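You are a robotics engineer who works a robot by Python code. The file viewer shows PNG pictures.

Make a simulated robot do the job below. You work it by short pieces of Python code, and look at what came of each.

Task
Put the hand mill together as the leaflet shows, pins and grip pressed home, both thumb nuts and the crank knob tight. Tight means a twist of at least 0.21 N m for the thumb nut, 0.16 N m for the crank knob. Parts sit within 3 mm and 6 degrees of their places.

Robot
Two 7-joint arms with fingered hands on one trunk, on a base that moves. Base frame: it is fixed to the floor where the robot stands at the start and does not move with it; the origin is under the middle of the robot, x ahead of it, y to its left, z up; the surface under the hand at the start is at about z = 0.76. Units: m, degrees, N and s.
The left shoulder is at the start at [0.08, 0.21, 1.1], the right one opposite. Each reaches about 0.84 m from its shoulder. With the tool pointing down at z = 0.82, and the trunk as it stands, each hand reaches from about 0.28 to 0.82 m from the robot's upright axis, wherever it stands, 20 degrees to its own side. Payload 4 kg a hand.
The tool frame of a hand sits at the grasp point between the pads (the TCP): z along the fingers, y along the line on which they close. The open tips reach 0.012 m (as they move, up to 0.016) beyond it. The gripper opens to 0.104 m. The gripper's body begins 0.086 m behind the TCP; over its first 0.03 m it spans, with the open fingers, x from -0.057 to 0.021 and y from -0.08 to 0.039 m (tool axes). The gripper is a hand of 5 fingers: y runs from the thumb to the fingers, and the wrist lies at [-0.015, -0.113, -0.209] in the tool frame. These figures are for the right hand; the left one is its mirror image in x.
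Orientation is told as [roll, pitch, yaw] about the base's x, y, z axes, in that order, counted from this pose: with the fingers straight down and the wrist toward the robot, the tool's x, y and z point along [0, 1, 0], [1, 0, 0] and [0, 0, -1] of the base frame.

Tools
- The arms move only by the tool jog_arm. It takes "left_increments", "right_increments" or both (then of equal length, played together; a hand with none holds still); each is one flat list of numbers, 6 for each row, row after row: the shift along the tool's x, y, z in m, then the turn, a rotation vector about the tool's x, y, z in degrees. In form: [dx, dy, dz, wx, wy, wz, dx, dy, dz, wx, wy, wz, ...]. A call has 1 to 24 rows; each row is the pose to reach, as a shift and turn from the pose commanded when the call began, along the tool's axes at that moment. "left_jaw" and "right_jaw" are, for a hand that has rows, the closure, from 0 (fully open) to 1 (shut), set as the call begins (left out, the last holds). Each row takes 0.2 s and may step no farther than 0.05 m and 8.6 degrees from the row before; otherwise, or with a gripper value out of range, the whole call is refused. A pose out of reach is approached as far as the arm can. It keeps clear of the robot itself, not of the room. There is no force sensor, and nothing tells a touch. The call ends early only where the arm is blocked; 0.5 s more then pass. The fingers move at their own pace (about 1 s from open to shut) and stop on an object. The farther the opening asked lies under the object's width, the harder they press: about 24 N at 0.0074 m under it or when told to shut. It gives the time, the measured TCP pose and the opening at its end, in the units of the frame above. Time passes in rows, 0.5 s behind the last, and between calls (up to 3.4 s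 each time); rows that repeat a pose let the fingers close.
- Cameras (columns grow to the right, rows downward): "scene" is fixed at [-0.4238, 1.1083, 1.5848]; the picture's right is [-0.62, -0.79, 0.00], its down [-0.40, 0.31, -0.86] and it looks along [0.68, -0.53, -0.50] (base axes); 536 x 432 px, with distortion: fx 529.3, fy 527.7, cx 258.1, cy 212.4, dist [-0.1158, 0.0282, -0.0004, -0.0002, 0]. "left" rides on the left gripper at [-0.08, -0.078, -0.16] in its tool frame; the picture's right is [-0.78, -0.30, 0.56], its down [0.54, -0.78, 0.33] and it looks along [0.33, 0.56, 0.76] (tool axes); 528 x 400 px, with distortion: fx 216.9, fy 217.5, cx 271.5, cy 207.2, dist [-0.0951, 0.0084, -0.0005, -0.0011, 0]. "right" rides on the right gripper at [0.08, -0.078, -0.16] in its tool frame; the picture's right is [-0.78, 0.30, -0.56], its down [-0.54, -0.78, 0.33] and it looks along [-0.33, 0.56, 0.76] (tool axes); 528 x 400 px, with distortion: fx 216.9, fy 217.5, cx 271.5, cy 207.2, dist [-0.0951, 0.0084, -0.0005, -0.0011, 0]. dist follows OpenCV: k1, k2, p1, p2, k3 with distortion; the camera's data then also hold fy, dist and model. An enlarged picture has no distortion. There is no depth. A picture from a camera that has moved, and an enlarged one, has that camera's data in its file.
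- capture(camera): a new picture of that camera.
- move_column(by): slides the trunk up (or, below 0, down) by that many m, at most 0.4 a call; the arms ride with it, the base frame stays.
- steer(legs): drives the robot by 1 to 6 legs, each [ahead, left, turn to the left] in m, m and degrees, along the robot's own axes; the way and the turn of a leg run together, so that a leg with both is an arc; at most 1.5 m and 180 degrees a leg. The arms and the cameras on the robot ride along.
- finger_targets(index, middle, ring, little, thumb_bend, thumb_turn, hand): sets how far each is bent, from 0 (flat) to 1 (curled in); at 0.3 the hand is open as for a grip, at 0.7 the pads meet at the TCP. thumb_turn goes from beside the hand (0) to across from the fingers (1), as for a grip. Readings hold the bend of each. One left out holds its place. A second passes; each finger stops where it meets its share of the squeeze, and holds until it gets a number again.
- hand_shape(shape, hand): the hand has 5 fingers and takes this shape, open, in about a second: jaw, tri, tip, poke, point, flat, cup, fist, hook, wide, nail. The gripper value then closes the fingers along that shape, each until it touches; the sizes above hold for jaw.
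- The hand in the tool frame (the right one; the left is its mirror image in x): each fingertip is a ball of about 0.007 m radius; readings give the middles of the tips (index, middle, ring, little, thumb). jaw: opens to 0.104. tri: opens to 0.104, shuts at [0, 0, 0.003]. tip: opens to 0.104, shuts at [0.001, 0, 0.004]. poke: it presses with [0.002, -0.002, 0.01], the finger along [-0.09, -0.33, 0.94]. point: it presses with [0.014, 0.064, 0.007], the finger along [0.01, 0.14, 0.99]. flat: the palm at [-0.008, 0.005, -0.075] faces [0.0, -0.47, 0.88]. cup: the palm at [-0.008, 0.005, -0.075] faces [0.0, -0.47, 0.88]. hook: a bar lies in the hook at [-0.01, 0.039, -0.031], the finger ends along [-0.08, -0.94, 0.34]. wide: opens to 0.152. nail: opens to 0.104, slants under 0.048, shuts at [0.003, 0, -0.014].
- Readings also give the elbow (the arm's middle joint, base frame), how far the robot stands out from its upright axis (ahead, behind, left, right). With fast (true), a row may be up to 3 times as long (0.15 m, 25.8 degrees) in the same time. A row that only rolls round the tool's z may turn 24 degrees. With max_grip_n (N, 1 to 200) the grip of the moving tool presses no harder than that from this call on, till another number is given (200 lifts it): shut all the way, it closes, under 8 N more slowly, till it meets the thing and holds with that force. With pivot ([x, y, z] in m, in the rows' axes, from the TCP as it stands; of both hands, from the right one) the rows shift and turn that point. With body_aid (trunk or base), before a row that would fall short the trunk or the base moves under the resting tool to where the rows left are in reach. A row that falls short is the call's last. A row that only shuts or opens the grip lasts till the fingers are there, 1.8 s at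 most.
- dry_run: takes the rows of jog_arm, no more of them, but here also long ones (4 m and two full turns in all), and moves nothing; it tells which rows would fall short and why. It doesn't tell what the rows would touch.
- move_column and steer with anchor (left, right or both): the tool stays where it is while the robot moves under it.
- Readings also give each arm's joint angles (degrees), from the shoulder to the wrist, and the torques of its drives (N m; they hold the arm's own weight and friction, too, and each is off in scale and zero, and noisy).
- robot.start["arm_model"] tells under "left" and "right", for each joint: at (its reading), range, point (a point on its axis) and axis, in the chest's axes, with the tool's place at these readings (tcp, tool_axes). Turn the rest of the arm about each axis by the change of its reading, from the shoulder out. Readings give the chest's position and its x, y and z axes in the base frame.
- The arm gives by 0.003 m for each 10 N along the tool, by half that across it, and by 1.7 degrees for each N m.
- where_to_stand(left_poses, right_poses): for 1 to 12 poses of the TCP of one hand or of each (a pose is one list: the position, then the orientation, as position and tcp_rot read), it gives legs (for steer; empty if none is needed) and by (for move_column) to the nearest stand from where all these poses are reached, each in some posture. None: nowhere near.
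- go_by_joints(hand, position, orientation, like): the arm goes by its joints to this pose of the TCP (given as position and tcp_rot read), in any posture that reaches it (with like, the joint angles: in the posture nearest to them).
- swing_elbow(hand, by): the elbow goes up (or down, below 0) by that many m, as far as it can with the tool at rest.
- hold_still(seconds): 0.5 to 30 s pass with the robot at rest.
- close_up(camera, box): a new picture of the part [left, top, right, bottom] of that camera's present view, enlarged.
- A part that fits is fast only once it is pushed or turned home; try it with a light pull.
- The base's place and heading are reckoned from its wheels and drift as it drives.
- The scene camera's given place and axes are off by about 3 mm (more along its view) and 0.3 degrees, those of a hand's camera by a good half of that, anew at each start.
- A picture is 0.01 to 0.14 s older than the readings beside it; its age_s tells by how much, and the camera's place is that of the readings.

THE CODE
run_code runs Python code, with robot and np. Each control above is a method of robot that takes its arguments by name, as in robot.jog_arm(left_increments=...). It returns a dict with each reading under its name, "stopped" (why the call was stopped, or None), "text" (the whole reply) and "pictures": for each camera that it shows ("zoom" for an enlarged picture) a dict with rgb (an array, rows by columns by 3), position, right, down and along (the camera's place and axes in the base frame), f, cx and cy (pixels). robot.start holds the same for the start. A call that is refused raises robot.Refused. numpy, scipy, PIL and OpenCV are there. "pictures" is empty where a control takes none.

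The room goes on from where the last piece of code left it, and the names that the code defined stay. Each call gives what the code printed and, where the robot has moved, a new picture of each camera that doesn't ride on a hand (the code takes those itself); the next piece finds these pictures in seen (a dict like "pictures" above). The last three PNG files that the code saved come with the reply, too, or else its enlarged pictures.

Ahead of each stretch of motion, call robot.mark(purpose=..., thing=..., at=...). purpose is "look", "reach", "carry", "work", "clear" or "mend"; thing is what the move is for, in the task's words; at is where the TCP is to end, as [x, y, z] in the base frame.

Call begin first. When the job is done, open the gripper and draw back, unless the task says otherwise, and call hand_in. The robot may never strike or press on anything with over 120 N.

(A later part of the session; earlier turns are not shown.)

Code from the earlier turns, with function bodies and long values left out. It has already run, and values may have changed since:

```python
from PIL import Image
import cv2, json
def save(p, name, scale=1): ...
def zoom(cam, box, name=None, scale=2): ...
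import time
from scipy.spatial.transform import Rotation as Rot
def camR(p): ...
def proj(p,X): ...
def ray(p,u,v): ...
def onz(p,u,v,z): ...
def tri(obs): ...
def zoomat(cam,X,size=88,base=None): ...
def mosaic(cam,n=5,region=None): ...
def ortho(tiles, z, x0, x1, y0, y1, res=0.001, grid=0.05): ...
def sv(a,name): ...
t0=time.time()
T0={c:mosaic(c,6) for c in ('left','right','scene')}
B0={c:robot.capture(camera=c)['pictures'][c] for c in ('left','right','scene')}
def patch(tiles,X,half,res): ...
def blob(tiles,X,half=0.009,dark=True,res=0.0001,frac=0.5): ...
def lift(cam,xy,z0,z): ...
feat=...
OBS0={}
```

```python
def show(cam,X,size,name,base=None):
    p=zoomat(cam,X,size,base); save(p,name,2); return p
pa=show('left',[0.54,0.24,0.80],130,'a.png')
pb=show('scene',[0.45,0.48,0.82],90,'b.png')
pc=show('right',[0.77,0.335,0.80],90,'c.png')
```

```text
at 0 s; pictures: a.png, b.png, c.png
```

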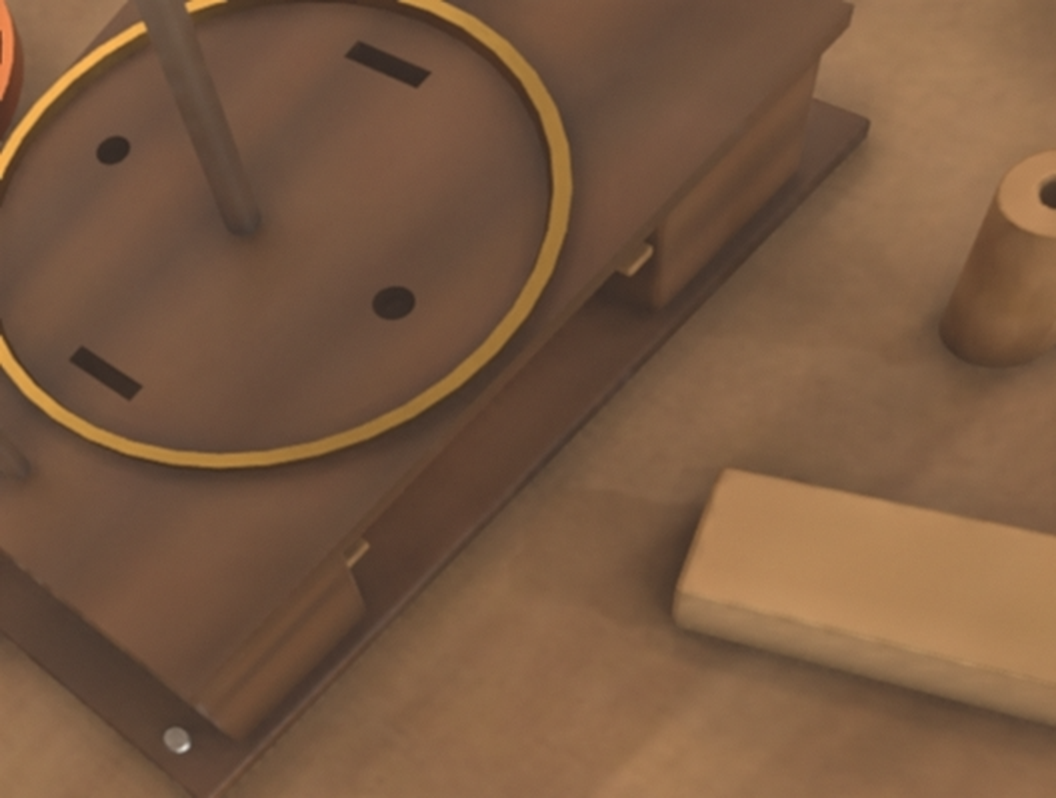

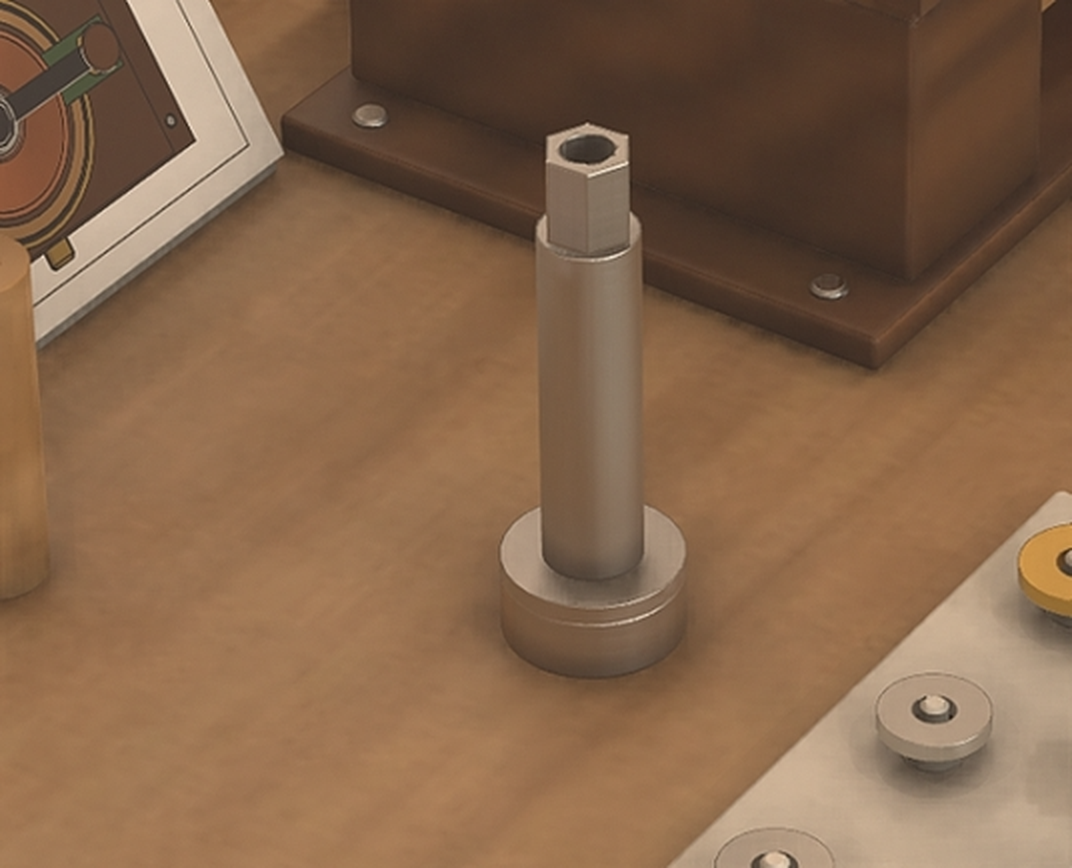

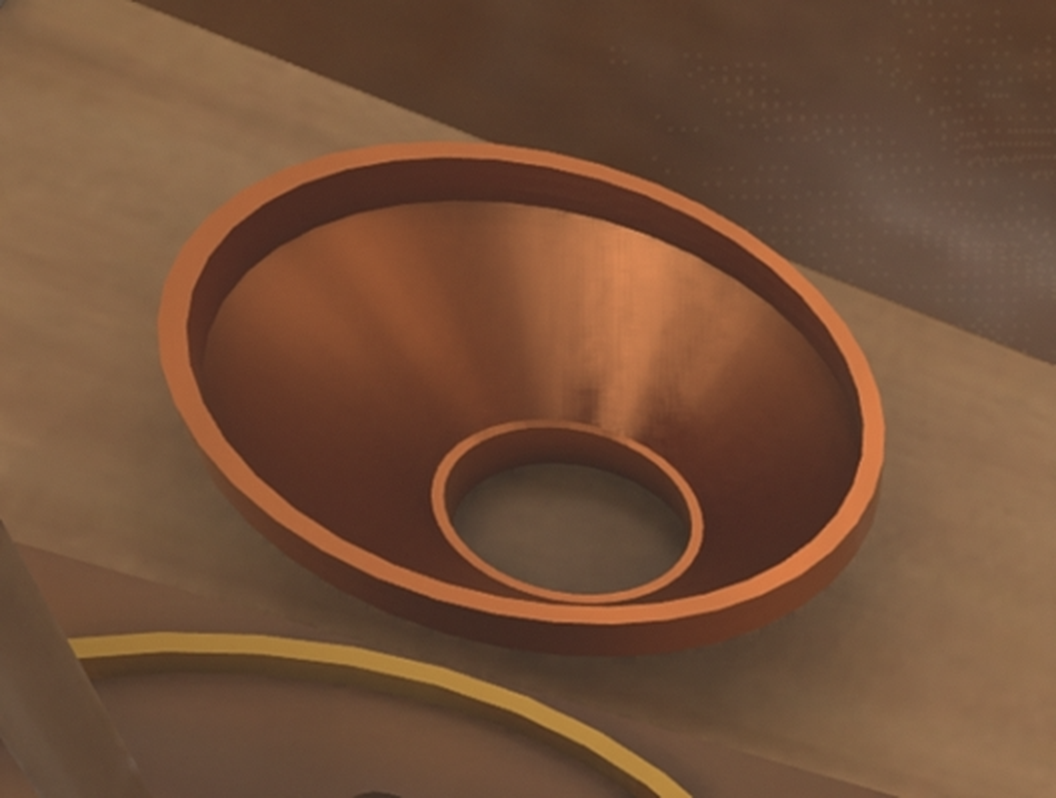

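```python
def circ(tiles,X,r,band=0.004,sign=0,arc=None,res=0.00015,iters=2,ret_im=False):
    X=np.array(X,float)
    for it in range(iters):
        half=r+band+0.002
        im,XX,YY,p=patch(tiles,X,half,res)
        g=cv2.GaussianBlur(im.astype(np.float32),(0,0),1.2)
        ang=np.radians(np.arange(0,360,3.0)) if arc is None else np.radians(np.concatenate([np.arange(a,b,3.0) for a,b in arc]))
        rr=np.arange(r-band,r+band,res/2)
        px=(half-np.outer(np.sin(ang),rr))/res-0.5; py=(half-np.outer(np.cos(ang),rr))/res-0.5
        pr=cv2.remap(g,px.astype(np.float32),py.astype(np.float32),cv2.INTER_LINEAR)
        d=np.gradient(pr,axis=1)
        s=np.linalg.norm(d,axis=2) if sign==0 else sign*d.mean(2)
        s=cv2.GaussianBlur(s,(7,1),1.5)
        k=s.argmax(1); w0=s.max(1).clip(1e-3); w0=np.minimum(w0,np.median(w0))
        P=np.stack([X[0]+rr[k]*np.cos(ang),X[1]+rr[k]*np.sin(ang)],1)
        # ransac
        rng=np.random.default_rng(0); best=(-1,None)
        A=np.c_[2*(P-X[:2]),np.ones(len(P))]; b=((P-X[:2])**2).sum(1)
        for _ in range(300):
            i=rng.choice(len(P),3,replace=False)
            try: q=np.linalg.solve(A[i],b[i])
            except: continue
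            R=np.sqrt(max(q[2]+q[0]**2+q[1]**2,0)); e=np.abs(np.linalg.norm(P-X[:2]-q[:2],axis=1)-R)
            sc=(w0*(e<max(0.0003,res*2))).sum()
            if sc>best[0]: best=(sc,e<max(0.0004,res*3))
        inl=best[1]; q=np.linalg.lstsq(A[inl],b[inl],rcond=None)[0]
        Xo=X.copy(); r=np.sqrt(q[2]+q[0]**2+q[1]**2); X=np.array([X[0]+q[0],X[1]+q[1],X[2]]); band=min(band,0.0012)
    u,v=proj(p,X)[0]
    if ret_im:
        im=np.ascontiguousarray(im)
        for (a,b_),ii in zip(P,inl):
            cv2.circle(im,(int((Xo[1]+half-b_)/res),int((Xo[0]+half-a)/res)),1,(0,255,0) if ii else (255,0,0),-1)
        return X,2*r,(p,u,v),inl.mean(),im
    return X,2*r,(p,u,v),inl.mean()
def montage(ims,name,size=260,cols=5,labels=None):
    rows=(len(ims)+cols-1)//cols; out=np.zeros((rows*size,cols*size,3),np.uint8)
    for i,im in enumerate(ims):
        a=cv2.resize(np.ascontiguousarray(im),(size,size),interpolation=cv2.INTER_AREA if im.shape[0]>size else cv2.INTER_CUBIC)
        if labels: cv2.putText(a,labels[i],(2,12),0,0.42,(255,255,0),1)
        out[i//cols*size:(i//cols+1)*size,i%cols*size:(i%cols+1)*size]=a
    sv(out,name)
for c in ('left','right'): sv(ortho(T0[c],0.77,0.65,1.05,-0.35,0.55,0.0008),c+'_o.png')
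sv(ortho(T0['scene'],0.77,0.65,1.3,-0.55,0.55,0.001),'scene_o.png')
```

```text
at 0 s; pictures: left_o.png, right_o.png, scene_o.png
```

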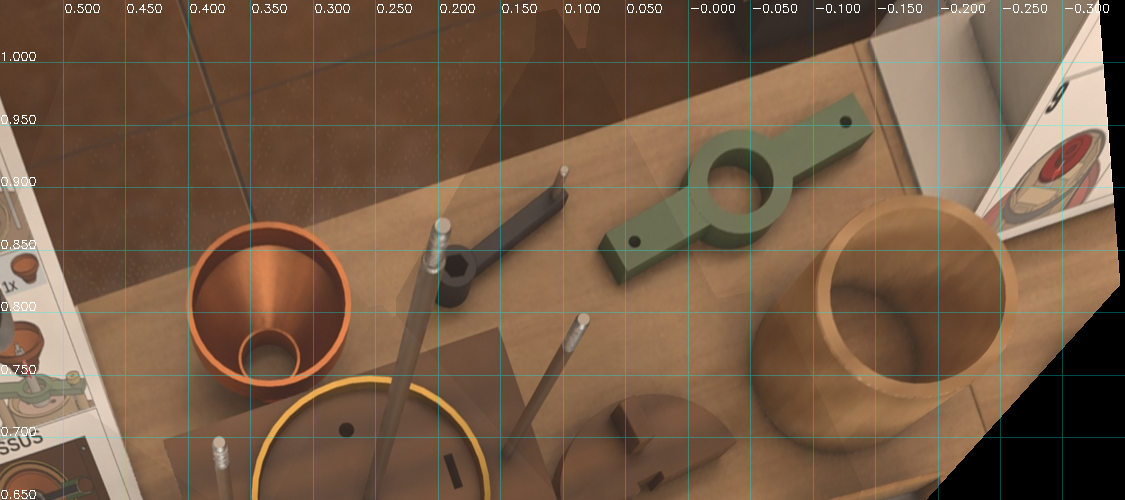

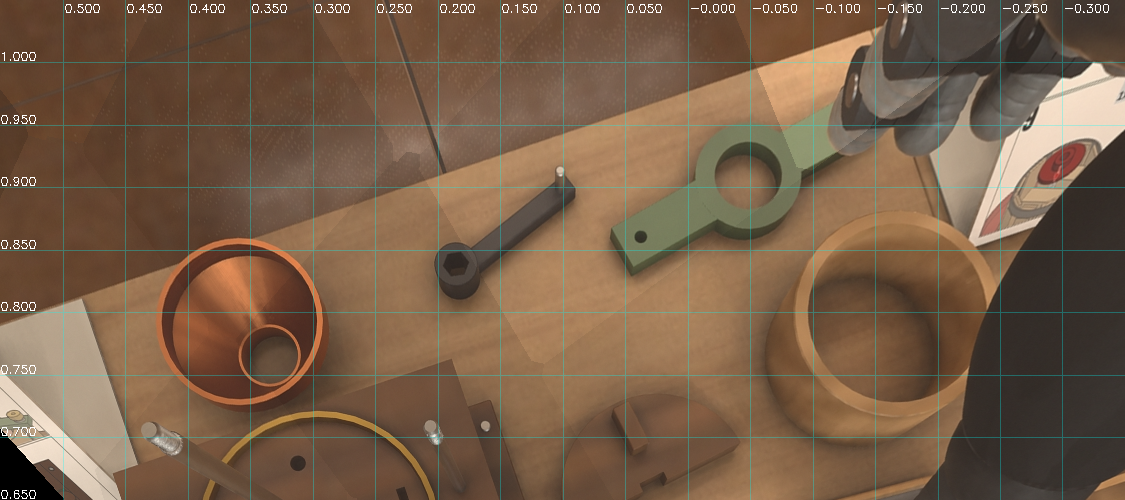

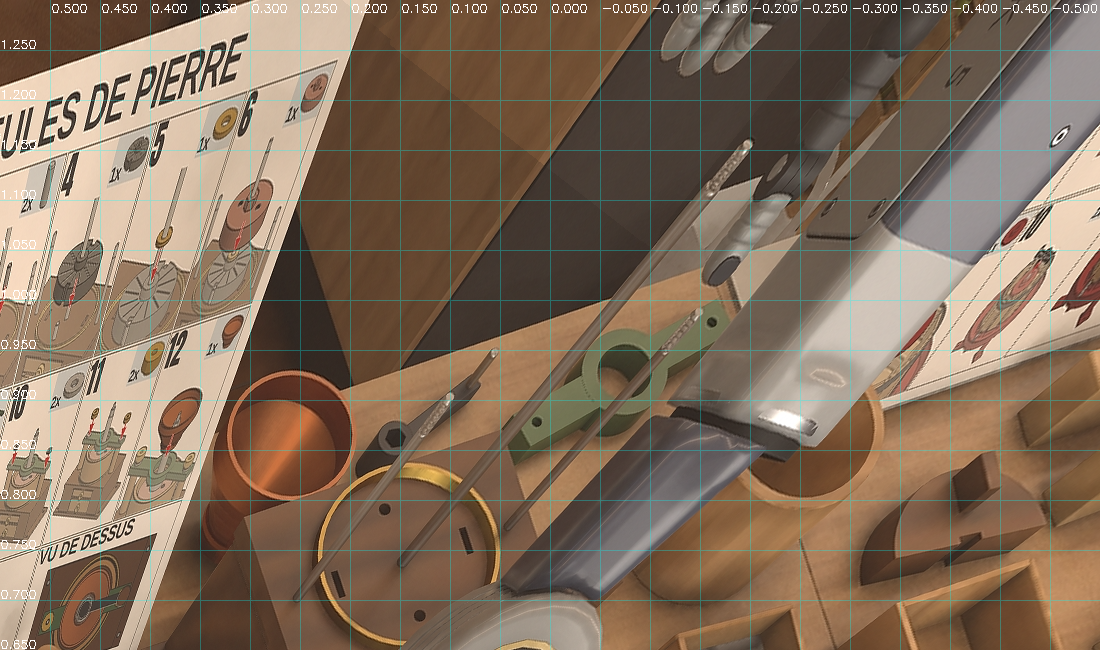

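```python
ims=[];labs=[];RAD={}
def addc(k,cam,xy,z0,z,r0,band=0.002,sign=0,arc=None):
    X=lift(cam,xy,z0,z); o=np.array(B0[cam]['position']); r=r0*(o[2]-z)/(o[2]-z0)
    c,d,ob,q,im=circ(T0[cam],X,r,band,sign,arc,ret_im=True,res=0.0002 if r>0.02 else 0.0001)
    OBS0[(k,cam)]=ob; RAD[(k,cam)]=d/(o[2]-z); ims.append(im); labs.append('%s %s %.1f %.2f'%(k,cam,d*1000,q))
def addb(k,cam,xy,z0,z,dark=True,half=0.009):
    c,d,ob=blob(T0[cam],lift(cam,xy,z0,z),half,dark); OBS0[(k,cam)]=ob
    im=patch(T0[cam],c,half,0.0001)[0].copy(); n=im.shape[0]; cv2.circle(im,(n//2,n//2),2,(0,255,0),-1); ims.append(im); labs.append('%s %s %.1f'%(k,cam,d*1000))
addc('hop','left',(0.8065,0.335),0.77,0.825,0.0655,sign=-1)
addc('hop','right',(0.7935,0.358),0.77,0.825,0.066,sign=-1)
addc('hop','scene',(0.865,0.260),0.77,0.825,0.0635,sign=-1)
addb('brL','left',(0.856,0.0425),0.77,0.775);addb('brL','right',(0.860,0.0375),0.77,0.775);addb('brL','scene',(0.878,0.013),0.77,0.775)
addb('brR','left',(0.952,-0.126),0.77,0.775);addb('brR','scene',(0.978,-0.162),0.77,0.775)
addb('slL','left',(0.633,0.3205),0.76,0.855,half=0.016);addb('slL','right',(0.602,0.364),0.76,0.855,half=0.016)
addb('slR','left',(0.679,0.1845),0.76,0.855,half=0.016);addb('slR','right',(0.649,0.2275),0.76,0.855,half=0.016);addb('slR','scene',(0.774,0.071),0.76,0.855,half=0.016)
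addb('spL','left',(0.571,0.606),0.76,0.85,half=0.008);addb('spL','scene',(0.655,0.494),0.76,0.85,half=0.008)
addb('spR','left',(0.527,0.089),0.76,0.85,half=0.008);addb('spR','right',(0.5015,0.122),0.76,0.85,half=0.008)
addb('slv','left',(0.470,0.516),0.76,0.88,half=0.007);addb('slv','scene',(0.606,0.350),0.76,0.88,half=0.007)
addc('wB','left',(0.3815,0.397),0.76,0.78,0.015,sign=0);addc('wB','scene',(0.4055,0.366),0.76,0.78,0.0145,sign=0)
addc('w1','left',(0.3615,0.455),0.76,0.78,0.013,sign=0);addc('w1','scene',(0.385,0.425),0.76,0.78,0.0128,sign=0)
addc('w2','left',(0.3415,0.5135),0.76,0.78,0.013,sign=0);addc('w2','scene',(0.365,0.483),0.76,0.78,0.0128,sign=0)
addc('tun','left',(0.813,-0.183),0.77,0.83,0.070,sign=1);addc('tun','right',(0.800,-0.167),0.77,0.83,0.071,sign=1)
addc('run','left',(0.559,-0.019),0.76,0.785,0.058,sign=0);addc('run','right',(0.5515,-0.012),0.76,0.785,0.058,sign=0)
montage(ims,'a.png',200,6,labs)
```

```text
at 0 s; pictures: a.png
```

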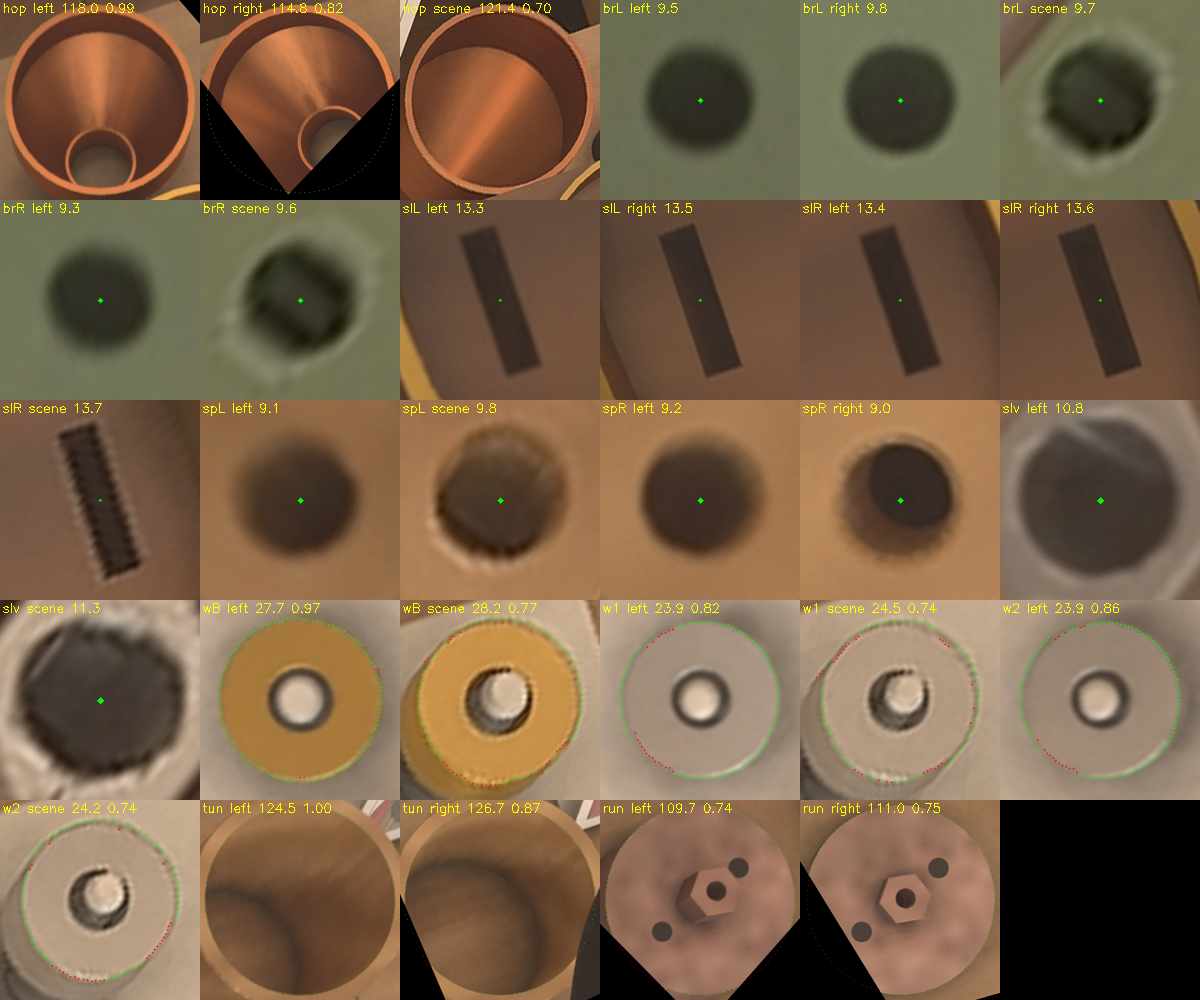

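```python
from scipy.optimize import least_squares
ims=[];labs=[]
def addc2(k,cam,xy,z0,z,r0,size,band=0.002,sign=0,arc=None):
    X=lift(cam,xy,z0,z); o=np.array(B0[cam]['position']); r=r0*(o[2]-z)/(o[2]-z0)
    t=zoomat(cam,X,size,B0[cam])
    c,d,ob,q,im=circ(t,X,r,band,sign,arc,ret_im=True,res=0.0002)
    OBS0[(k,cam)]=ob; RAD[(k,cam)]=d/(o[2]-z); ims.append(im); labs.append('%s %s %.1f %.2f'%(k,cam,d*1000,q))
addc2('hop','right',(0.7935,0.358),0.77,0.825,0.066,100,sign=-1)
addc2('hop','scene',(0.865,0.260),0.77,0.825,0.063,90,sign=-1,band=0.003)
addc2('run','left',(0.559,-0.019),0.76,0.785,0.058,100);addc2('run','right',(0.5515,-0.012),0.76,0.785,0.058,100)
addc2('tun','right',(0.800,-0.167),0.77,0.83,0.071,110,sign=1)
addc2('ring','left',(0.659,0.2515),0.76,0.858,0.0975,130,sign=-1);addc2('ring','right',(0.627,0.298),0.76,0.858,0.0975,160,sign=-1)
montage(ims,'a.png',300,4,labs)
def camdir(ob):
    p,u,v=ob; o,w=ray(p,u,v); return camR(p)@w
def ba0():
    names=sorted(set(k for k,c in OBS0)); cams=['scene','left','right']
    P0=np.array([tri([OBS0[(k,c)] for c in cams if (k,c) in OBS0])[0] for k in names])
    def res(x):
        C=x[:18].reshape(3,6); P=x[18:].reshape(-1,3); r=[]
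        for (k,c),ob in OBS0.items():
            i=cams.index(c); p=ob[0]; Rc=Rot.from_rotvec(C[i,3:]).as_matrix()
            w=camR(p).T@Rc@camdir(ob); o=p['position']+camR(p).T@C[i,:3]
            d=P[names.index(k)]-o; r+=list((d-w*(d@w))/0.0003)
        for i,s in enumerate([1,0.58,0.58]):
            r+=list(C[i,:3]/(0.003*s))+list(C[i,3:]/np.radians(0.3*s))
        return np.array(r)
    s=least_squares(res,np.r_[np.zeros(18),P0.ravel()],loss='soft_l1',x_scale=0.001)
    C=s.x[:18].reshape(3,6); print(np.c_[C[:,:3]*1000,np.degrees(C[:,3:])])
    r=s.fun[:3*len(OBS0)].reshape(-1,3)
    P=s.x[18:].reshape(-1,3)
    for i,k in enumerate(names): print(k,P[i],[ (c[0],round(float(np.linalg.norm(r[j]))*0.3,2)) for j,(kk,c) in enumerate(OBS0) if kk==k],[round(float(RAD[(k,c)]*(B0[c]['position'][2]-P[i][2])*1000),1) for c in cams if (k,c) in RAD])
    return C,dict(zip(names,P))
C0,P0=ba0()
```

```text
[[-0.8706  0.716   0.2749 -0.2937 -0.1483 -0.0534]
 [-0.3025 -0.4359 -4.4425  0.179   0.0125 -0.0409]
 [-0.965   0.0084  1.3677 -0.0143 -0.0483 -0.0276]]
bed [0.3025 0.6542 0.7969] [('l', 0.07), ('s', 0.07)] []
brL [0.8568 0.0392 0.7744] [('l', 0.03), ('r', 0.03), ('s', 0.03)] []
brR [ 0.9522 -0.1298  0.7753] [('l', 0.06), ('s', 0.06)] []
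holeA [0.6527 0.2794 0.8551] [('l', 0.05), ('r', 0.03), ('s', 0.03)] []
holeB [0.559  0.2476 0.855 ] [('l', 0.07), ('r', 0.05), ('s', 0.02)] []
hop [0.7624 0.3321 0.8265] [('l', 0.09), ('r', 0.06), ('s', 0.12)] [121.3, 117.6, 119.1]
nut1 [0.3182 0.4178 0.7816] [('l', 0.02), ('s', 0.02)] []
nut2 [0.3335 0.374  0.7815] [('l', 0.01), ('s', 0.01)] []
ring [0.6059 0.2636 0.8604] [('l', 0.02), ('r', 0.02)] [158.0, 160.1]
run [ 0.5499 -0.0039  0.7899] [('l', 0.03), ('r', 0.03)] [108.5, 110.0]
runL [0.5313 0.0182 0.7902] [('l', 0.02), ('r', 0.02)] []
runR [ 0.5684 -0.026   0.7907] [('l', 0.0), ('r', 0.0)] []
scrBL [0.627  0.407  0.7701] [('l', 0.31), ('s', 0.31)] []
scrFL [0.5033 0.3652 0.7693] [('l', 0.12), ('s', 0.12)] []
slL [0.5869 0.3198 0.8552] [('l', 0.03), ('r', 0.03)] []
slR [0.625  0.2072 0.8551] [('l', 0.02), ('r', 0.03), ('s', 0.05)] []
slv [0.4469 0.4736 0.8808] [('l', 0.0), ('s', 0.0)] []
spL [0.5415 0.565  0.8398] [('l', 0.05), ('s', 0.05)] []
spR [0.5035 0.1207 0.8392] [('l', 0.0), ('r', 0.0)] []
tun [ 0.7689 -0.1368  0.8263] [('l', 0.0), ('r', 0.0)] [125.5, 127.8]
w1 [0.3614 0.45   0.778 ] [('l', 0.1), ('s', 0.1)] [24.5, 24.0]
w2 [0.3422 0.5069 0.7781] [('l', 0.03), ('s', 0.03)] [24.3, 24.0]
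wB [0.3807 0.3931 0.7781] [('l', 0.04), ('s', 0.04)] [28.3, 27.8]
at 0 s; pictures: a.png
```

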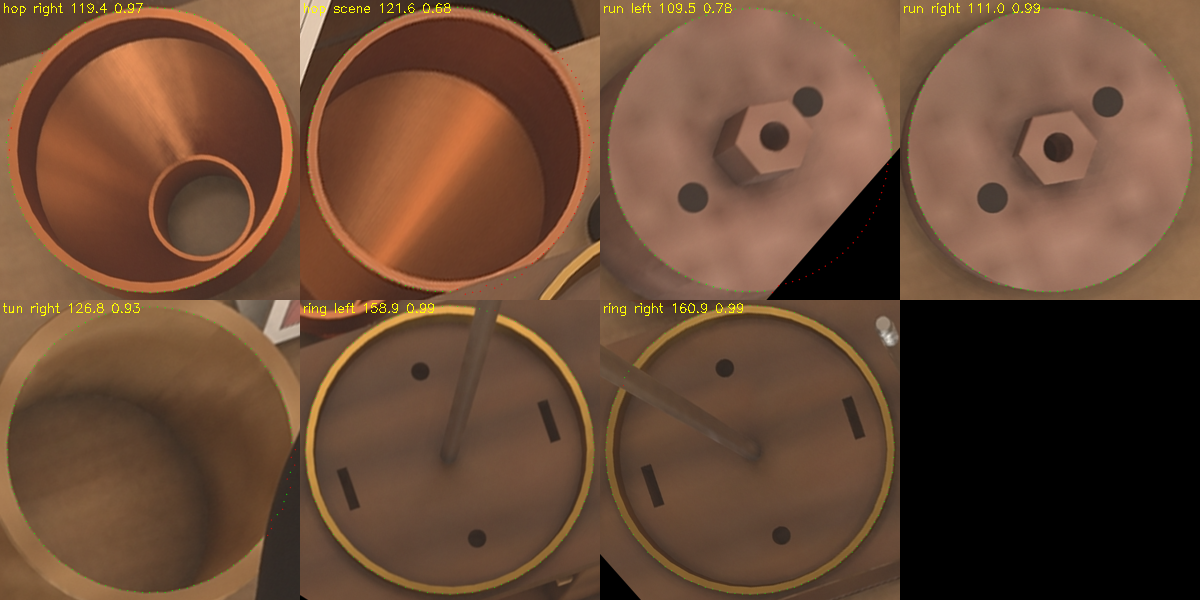

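```python
CORR={'scene':C0[0].copy(),'left':C0[1].copy(),'right':C0[2].copy()}
def fixp(p,cam,C=None):
    C=CORR[cam] if C is None else C
    q=dict(p); R=camR(p); Rn=(R.T@Rot.from_rotvec(C[3:]).as_matrix()).T
    q['position']=np.array(p['position'])+R.T@C[:3]; q['right'],q['down'],q['along']=Rn; q['raw']=p; q['cam']=cam
    return q
F0={c:[fixp(p,c) for p in T0[c]] for c in T0}
pa=zoom('scene',[215,20,355,160],'a.png')
pb=zoom('scene',[300,0,430,105],'b.png')
sv(ortho(F0['right'],0.788,0.45,0.75,-0.48,-0.05,0.0004,0.025),'c.png')
```

```text
at 0 s; pictures: a.png, b.png, c.png
```

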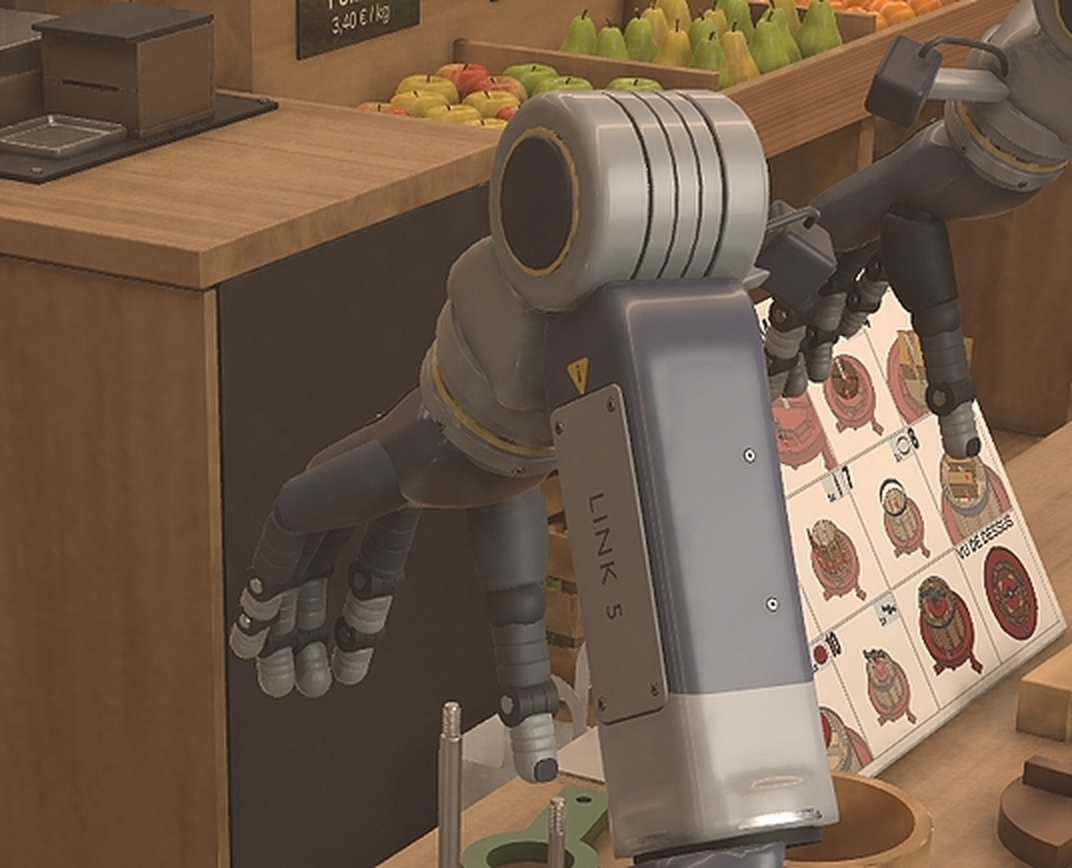

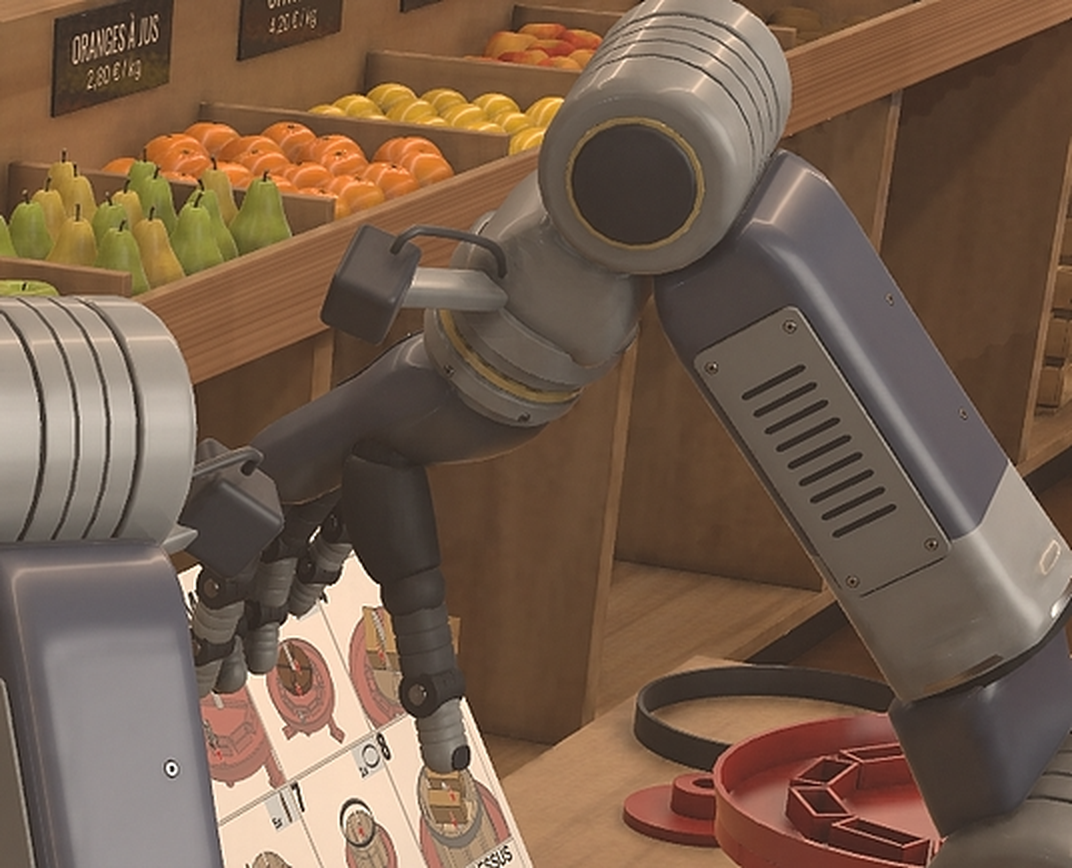

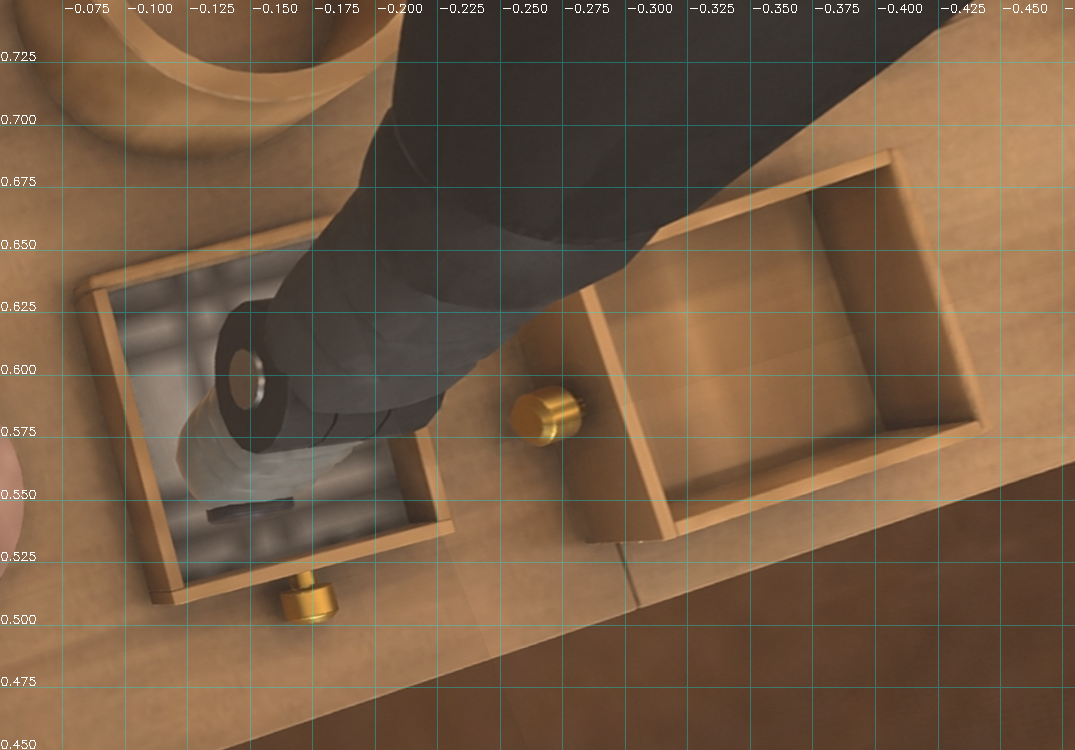

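```python
MC=np.array([0.6058,0.2635,0.0]); MY=np.radians(18.75)
def Mx():
    return np.array([[np.cos(MY),-np.sin(MY),0],[np.sin(MY),np.cos(MY),0],[0,0,1]])
def M(u,v,z): return MC+Mx()@np.array([u,v,z],float)
def toM(X): return (np.array(X,float)-MC)@Mx()
def plane(tiles,O,e1,e2,a0,a1,b0,b1,res,grid=0.01,gain=1.0):
    if isinstance(tiles,dict): tiles=[tiles]
    O=np.array(O,float);e1=np.array(e1,float);e2=np.array(e2,float)
    A=np.arange(a0,a1,res); Bq=np.arange(b1,b0,-res); BB,AA=np.meshgrid(Bq,A,indexing='ij')
    P=O+AA.reshape(-1,1)*e1+BB.reshape(-1,1)*e2
    out=np.zeros(AA.shape+(3,),np.uint8); best=np.full(AA.shape,-1.0)
    for p in tiles:
        uv=proj(p,P).reshape(AA.shape+(2,)).astype(np.float32); H,W=p['rgb'].shape[:2]
        m=np.minimum(np.minimum(uv[...,0],W-1-uv[...,0]),np.minimum(uv[...,1],H-1-uv[...,1]))
        m[~((P-p['position'])@p['along']>0).reshape(AA.shape)]=-5
        s=(m>best)&(m>=0)
        if not s.any(): continue
        im=cv2.remap(p['rgb'].astype(np.uint8),uv[...,0],uv[...,1],cv2.INTER_CUBIC); out[s]=im[s]; best[s]=m[s]
    out=np.ascontiguousarray(np.clip(out*gain,0,255).astype(np.uint8))
    if grid:
        ov=out.copy(); ga=np.arange(np.ceil(a0/grid-1e-6)*grid,a1,grid); gb=np.arange(np.ceil(b0/grid-1e-6)*grid,b1,grid)
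        for a in ga: c=int(round((a-a0)/res)); cv2.line(ov,(c,0),(c,out.shape[0]),(0,255,255),1)
        for b in gb: r=int(round((b1-b)/res)); cv2.line(ov,(0,r),(out.shape[1],r),(0,255,255),1)
        out=cv2.addWeighted(out,0.78,ov,0.22,0)
        for a in ga: cv2.putText(out,'%d'%round(a*1000),(int(round((a-a0)/res))+1,11),0,0.36,(255,255,255),1)
        for b in gb: cv2.putText(out,'%d'%round(b*1000),(0,int(round((b1-b)/res))-2),0,0.36,(255,255,255),1)
    return out
def topM(tiles,z,u0,u1,v0,v1,res=0.0003,grid=0.01,gain=1.0):
    # right = -v (labels are -v), up = u
    return plane(tiles,M(0,0,z),-Mx()[:,1],Mx()[:,0],-v1,-v0,u0,u1,res,grid,gain)
sv(topM(F0['left'],0.855,-0.10,0.10,-0.15,0.15,0.00028,gain=1.4),'a.png')
a=plane(F0['left'],M(-0.075,0,0),-Mx()[:,1],[0,0,1],-0.14,0.14,0.75,0.87,0.00028,gain=1.6)
b=plane(F0['scene'],M(-0.075,0,0),-Mx()[:,1],[0,0,1],-0.14,0.14,0.75,0.87,0.00028,gain=1.6)
sv(np.vstack([a,b]),'b.png')
sv(np.hstack([topM(F0[c],0.795,-0.26,-0.10,-0.14,0.05,0.00035) for c in ('left','right')]),'c.png')
```

```text
at 0 s; pictures: a.png, b.png, c.png
```

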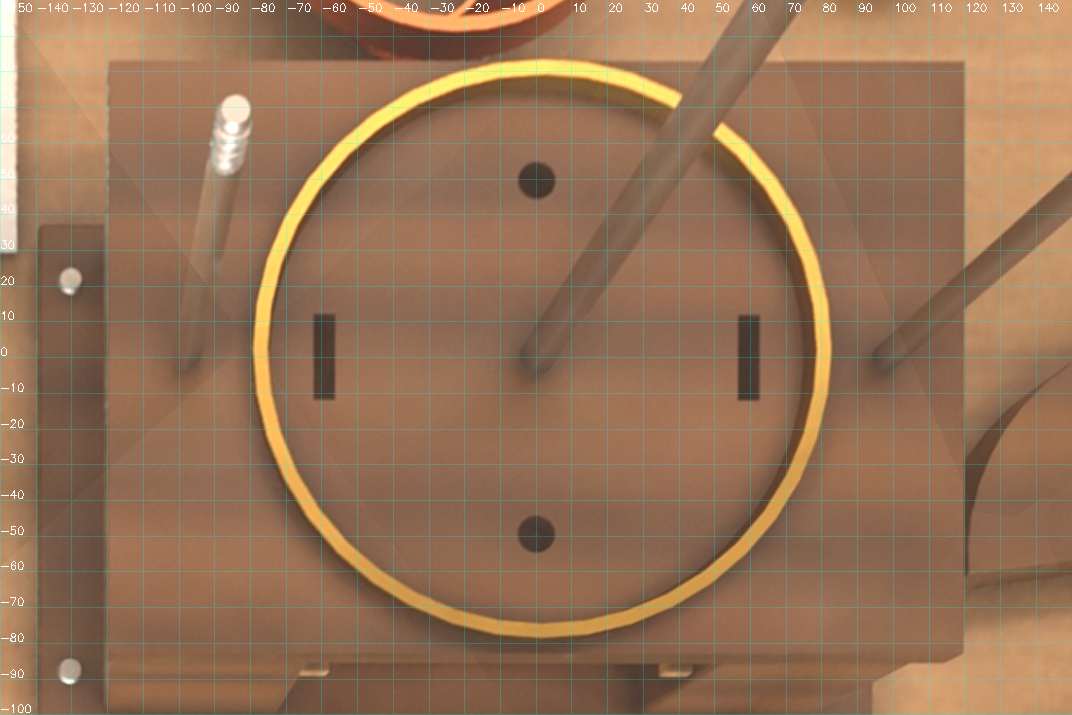

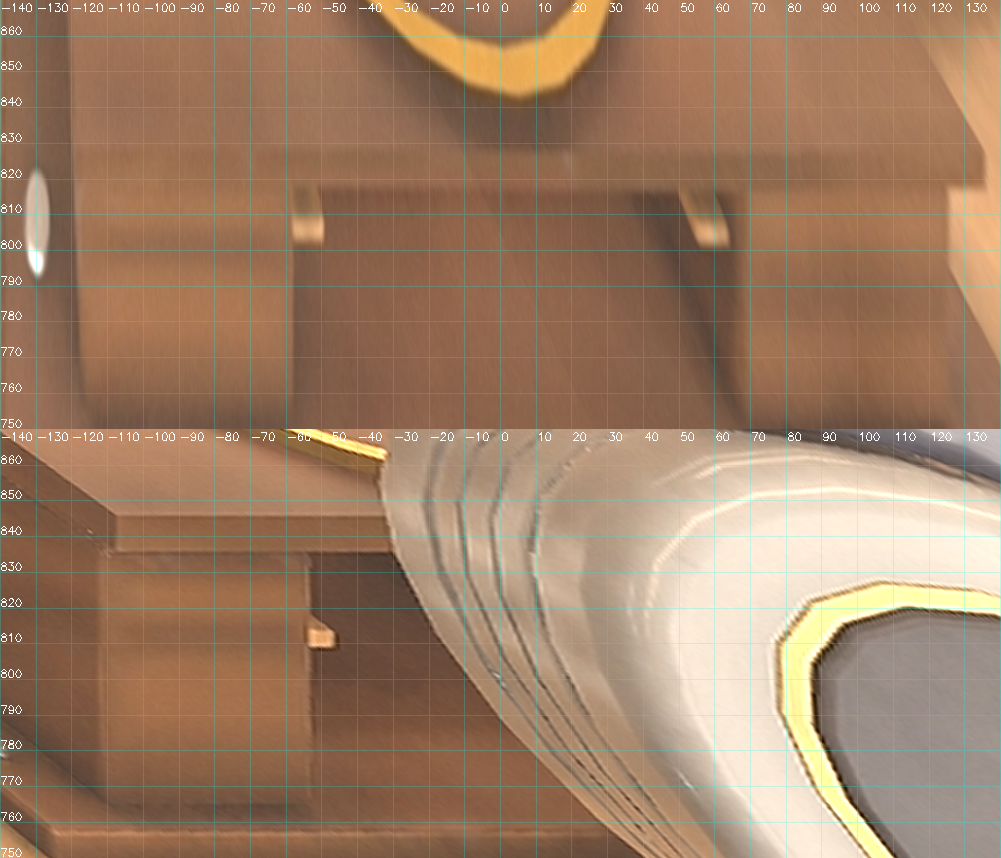

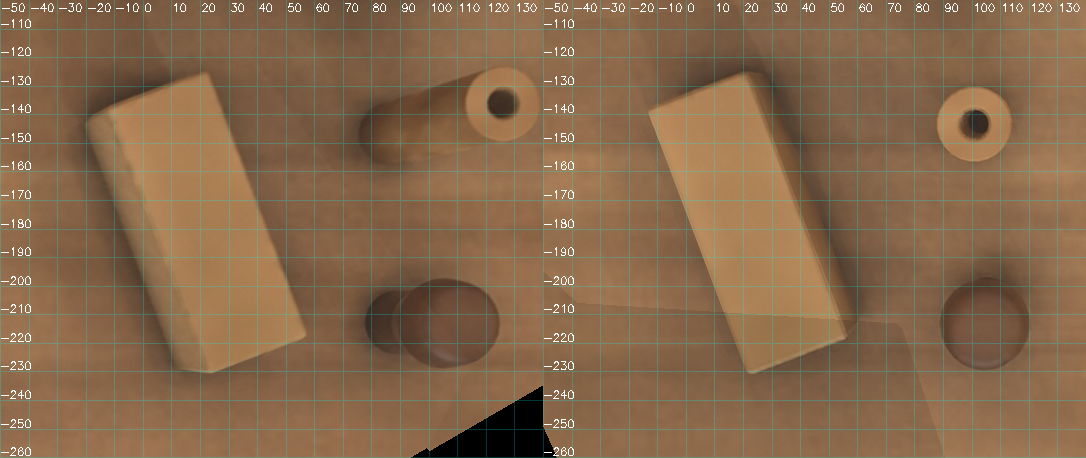

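```python
a=plane(F0['left'],M(-0.080,0,0),-Mx()[:,1],[0,0,1],-0.14,0.14,0.75,0.87,0.00028,gain=1.6)
b=plane(F0['scene'],M(-0.080,0,0),-Mx()[:,1],[0,0,1],-0.14,0.14,0.75,0.87,0.00028,gain=1.6)
sv(np.vstack([a,b]),'a.png')
sv(np.hstack([topM(F0[c],0.785,-0.25,-0.07,-0.47,-0.30,0.0004) for c in ('left','right','scene')]),'b.png')
sv(np.hstack([topM(F0[c],0.804,-0.28,-0.10,-0.69,-0.48,0.0004) for c in ('right','scene')]),'c.png')
```

```text
at 0 s; pictures: a.png, b.png, c.png
```

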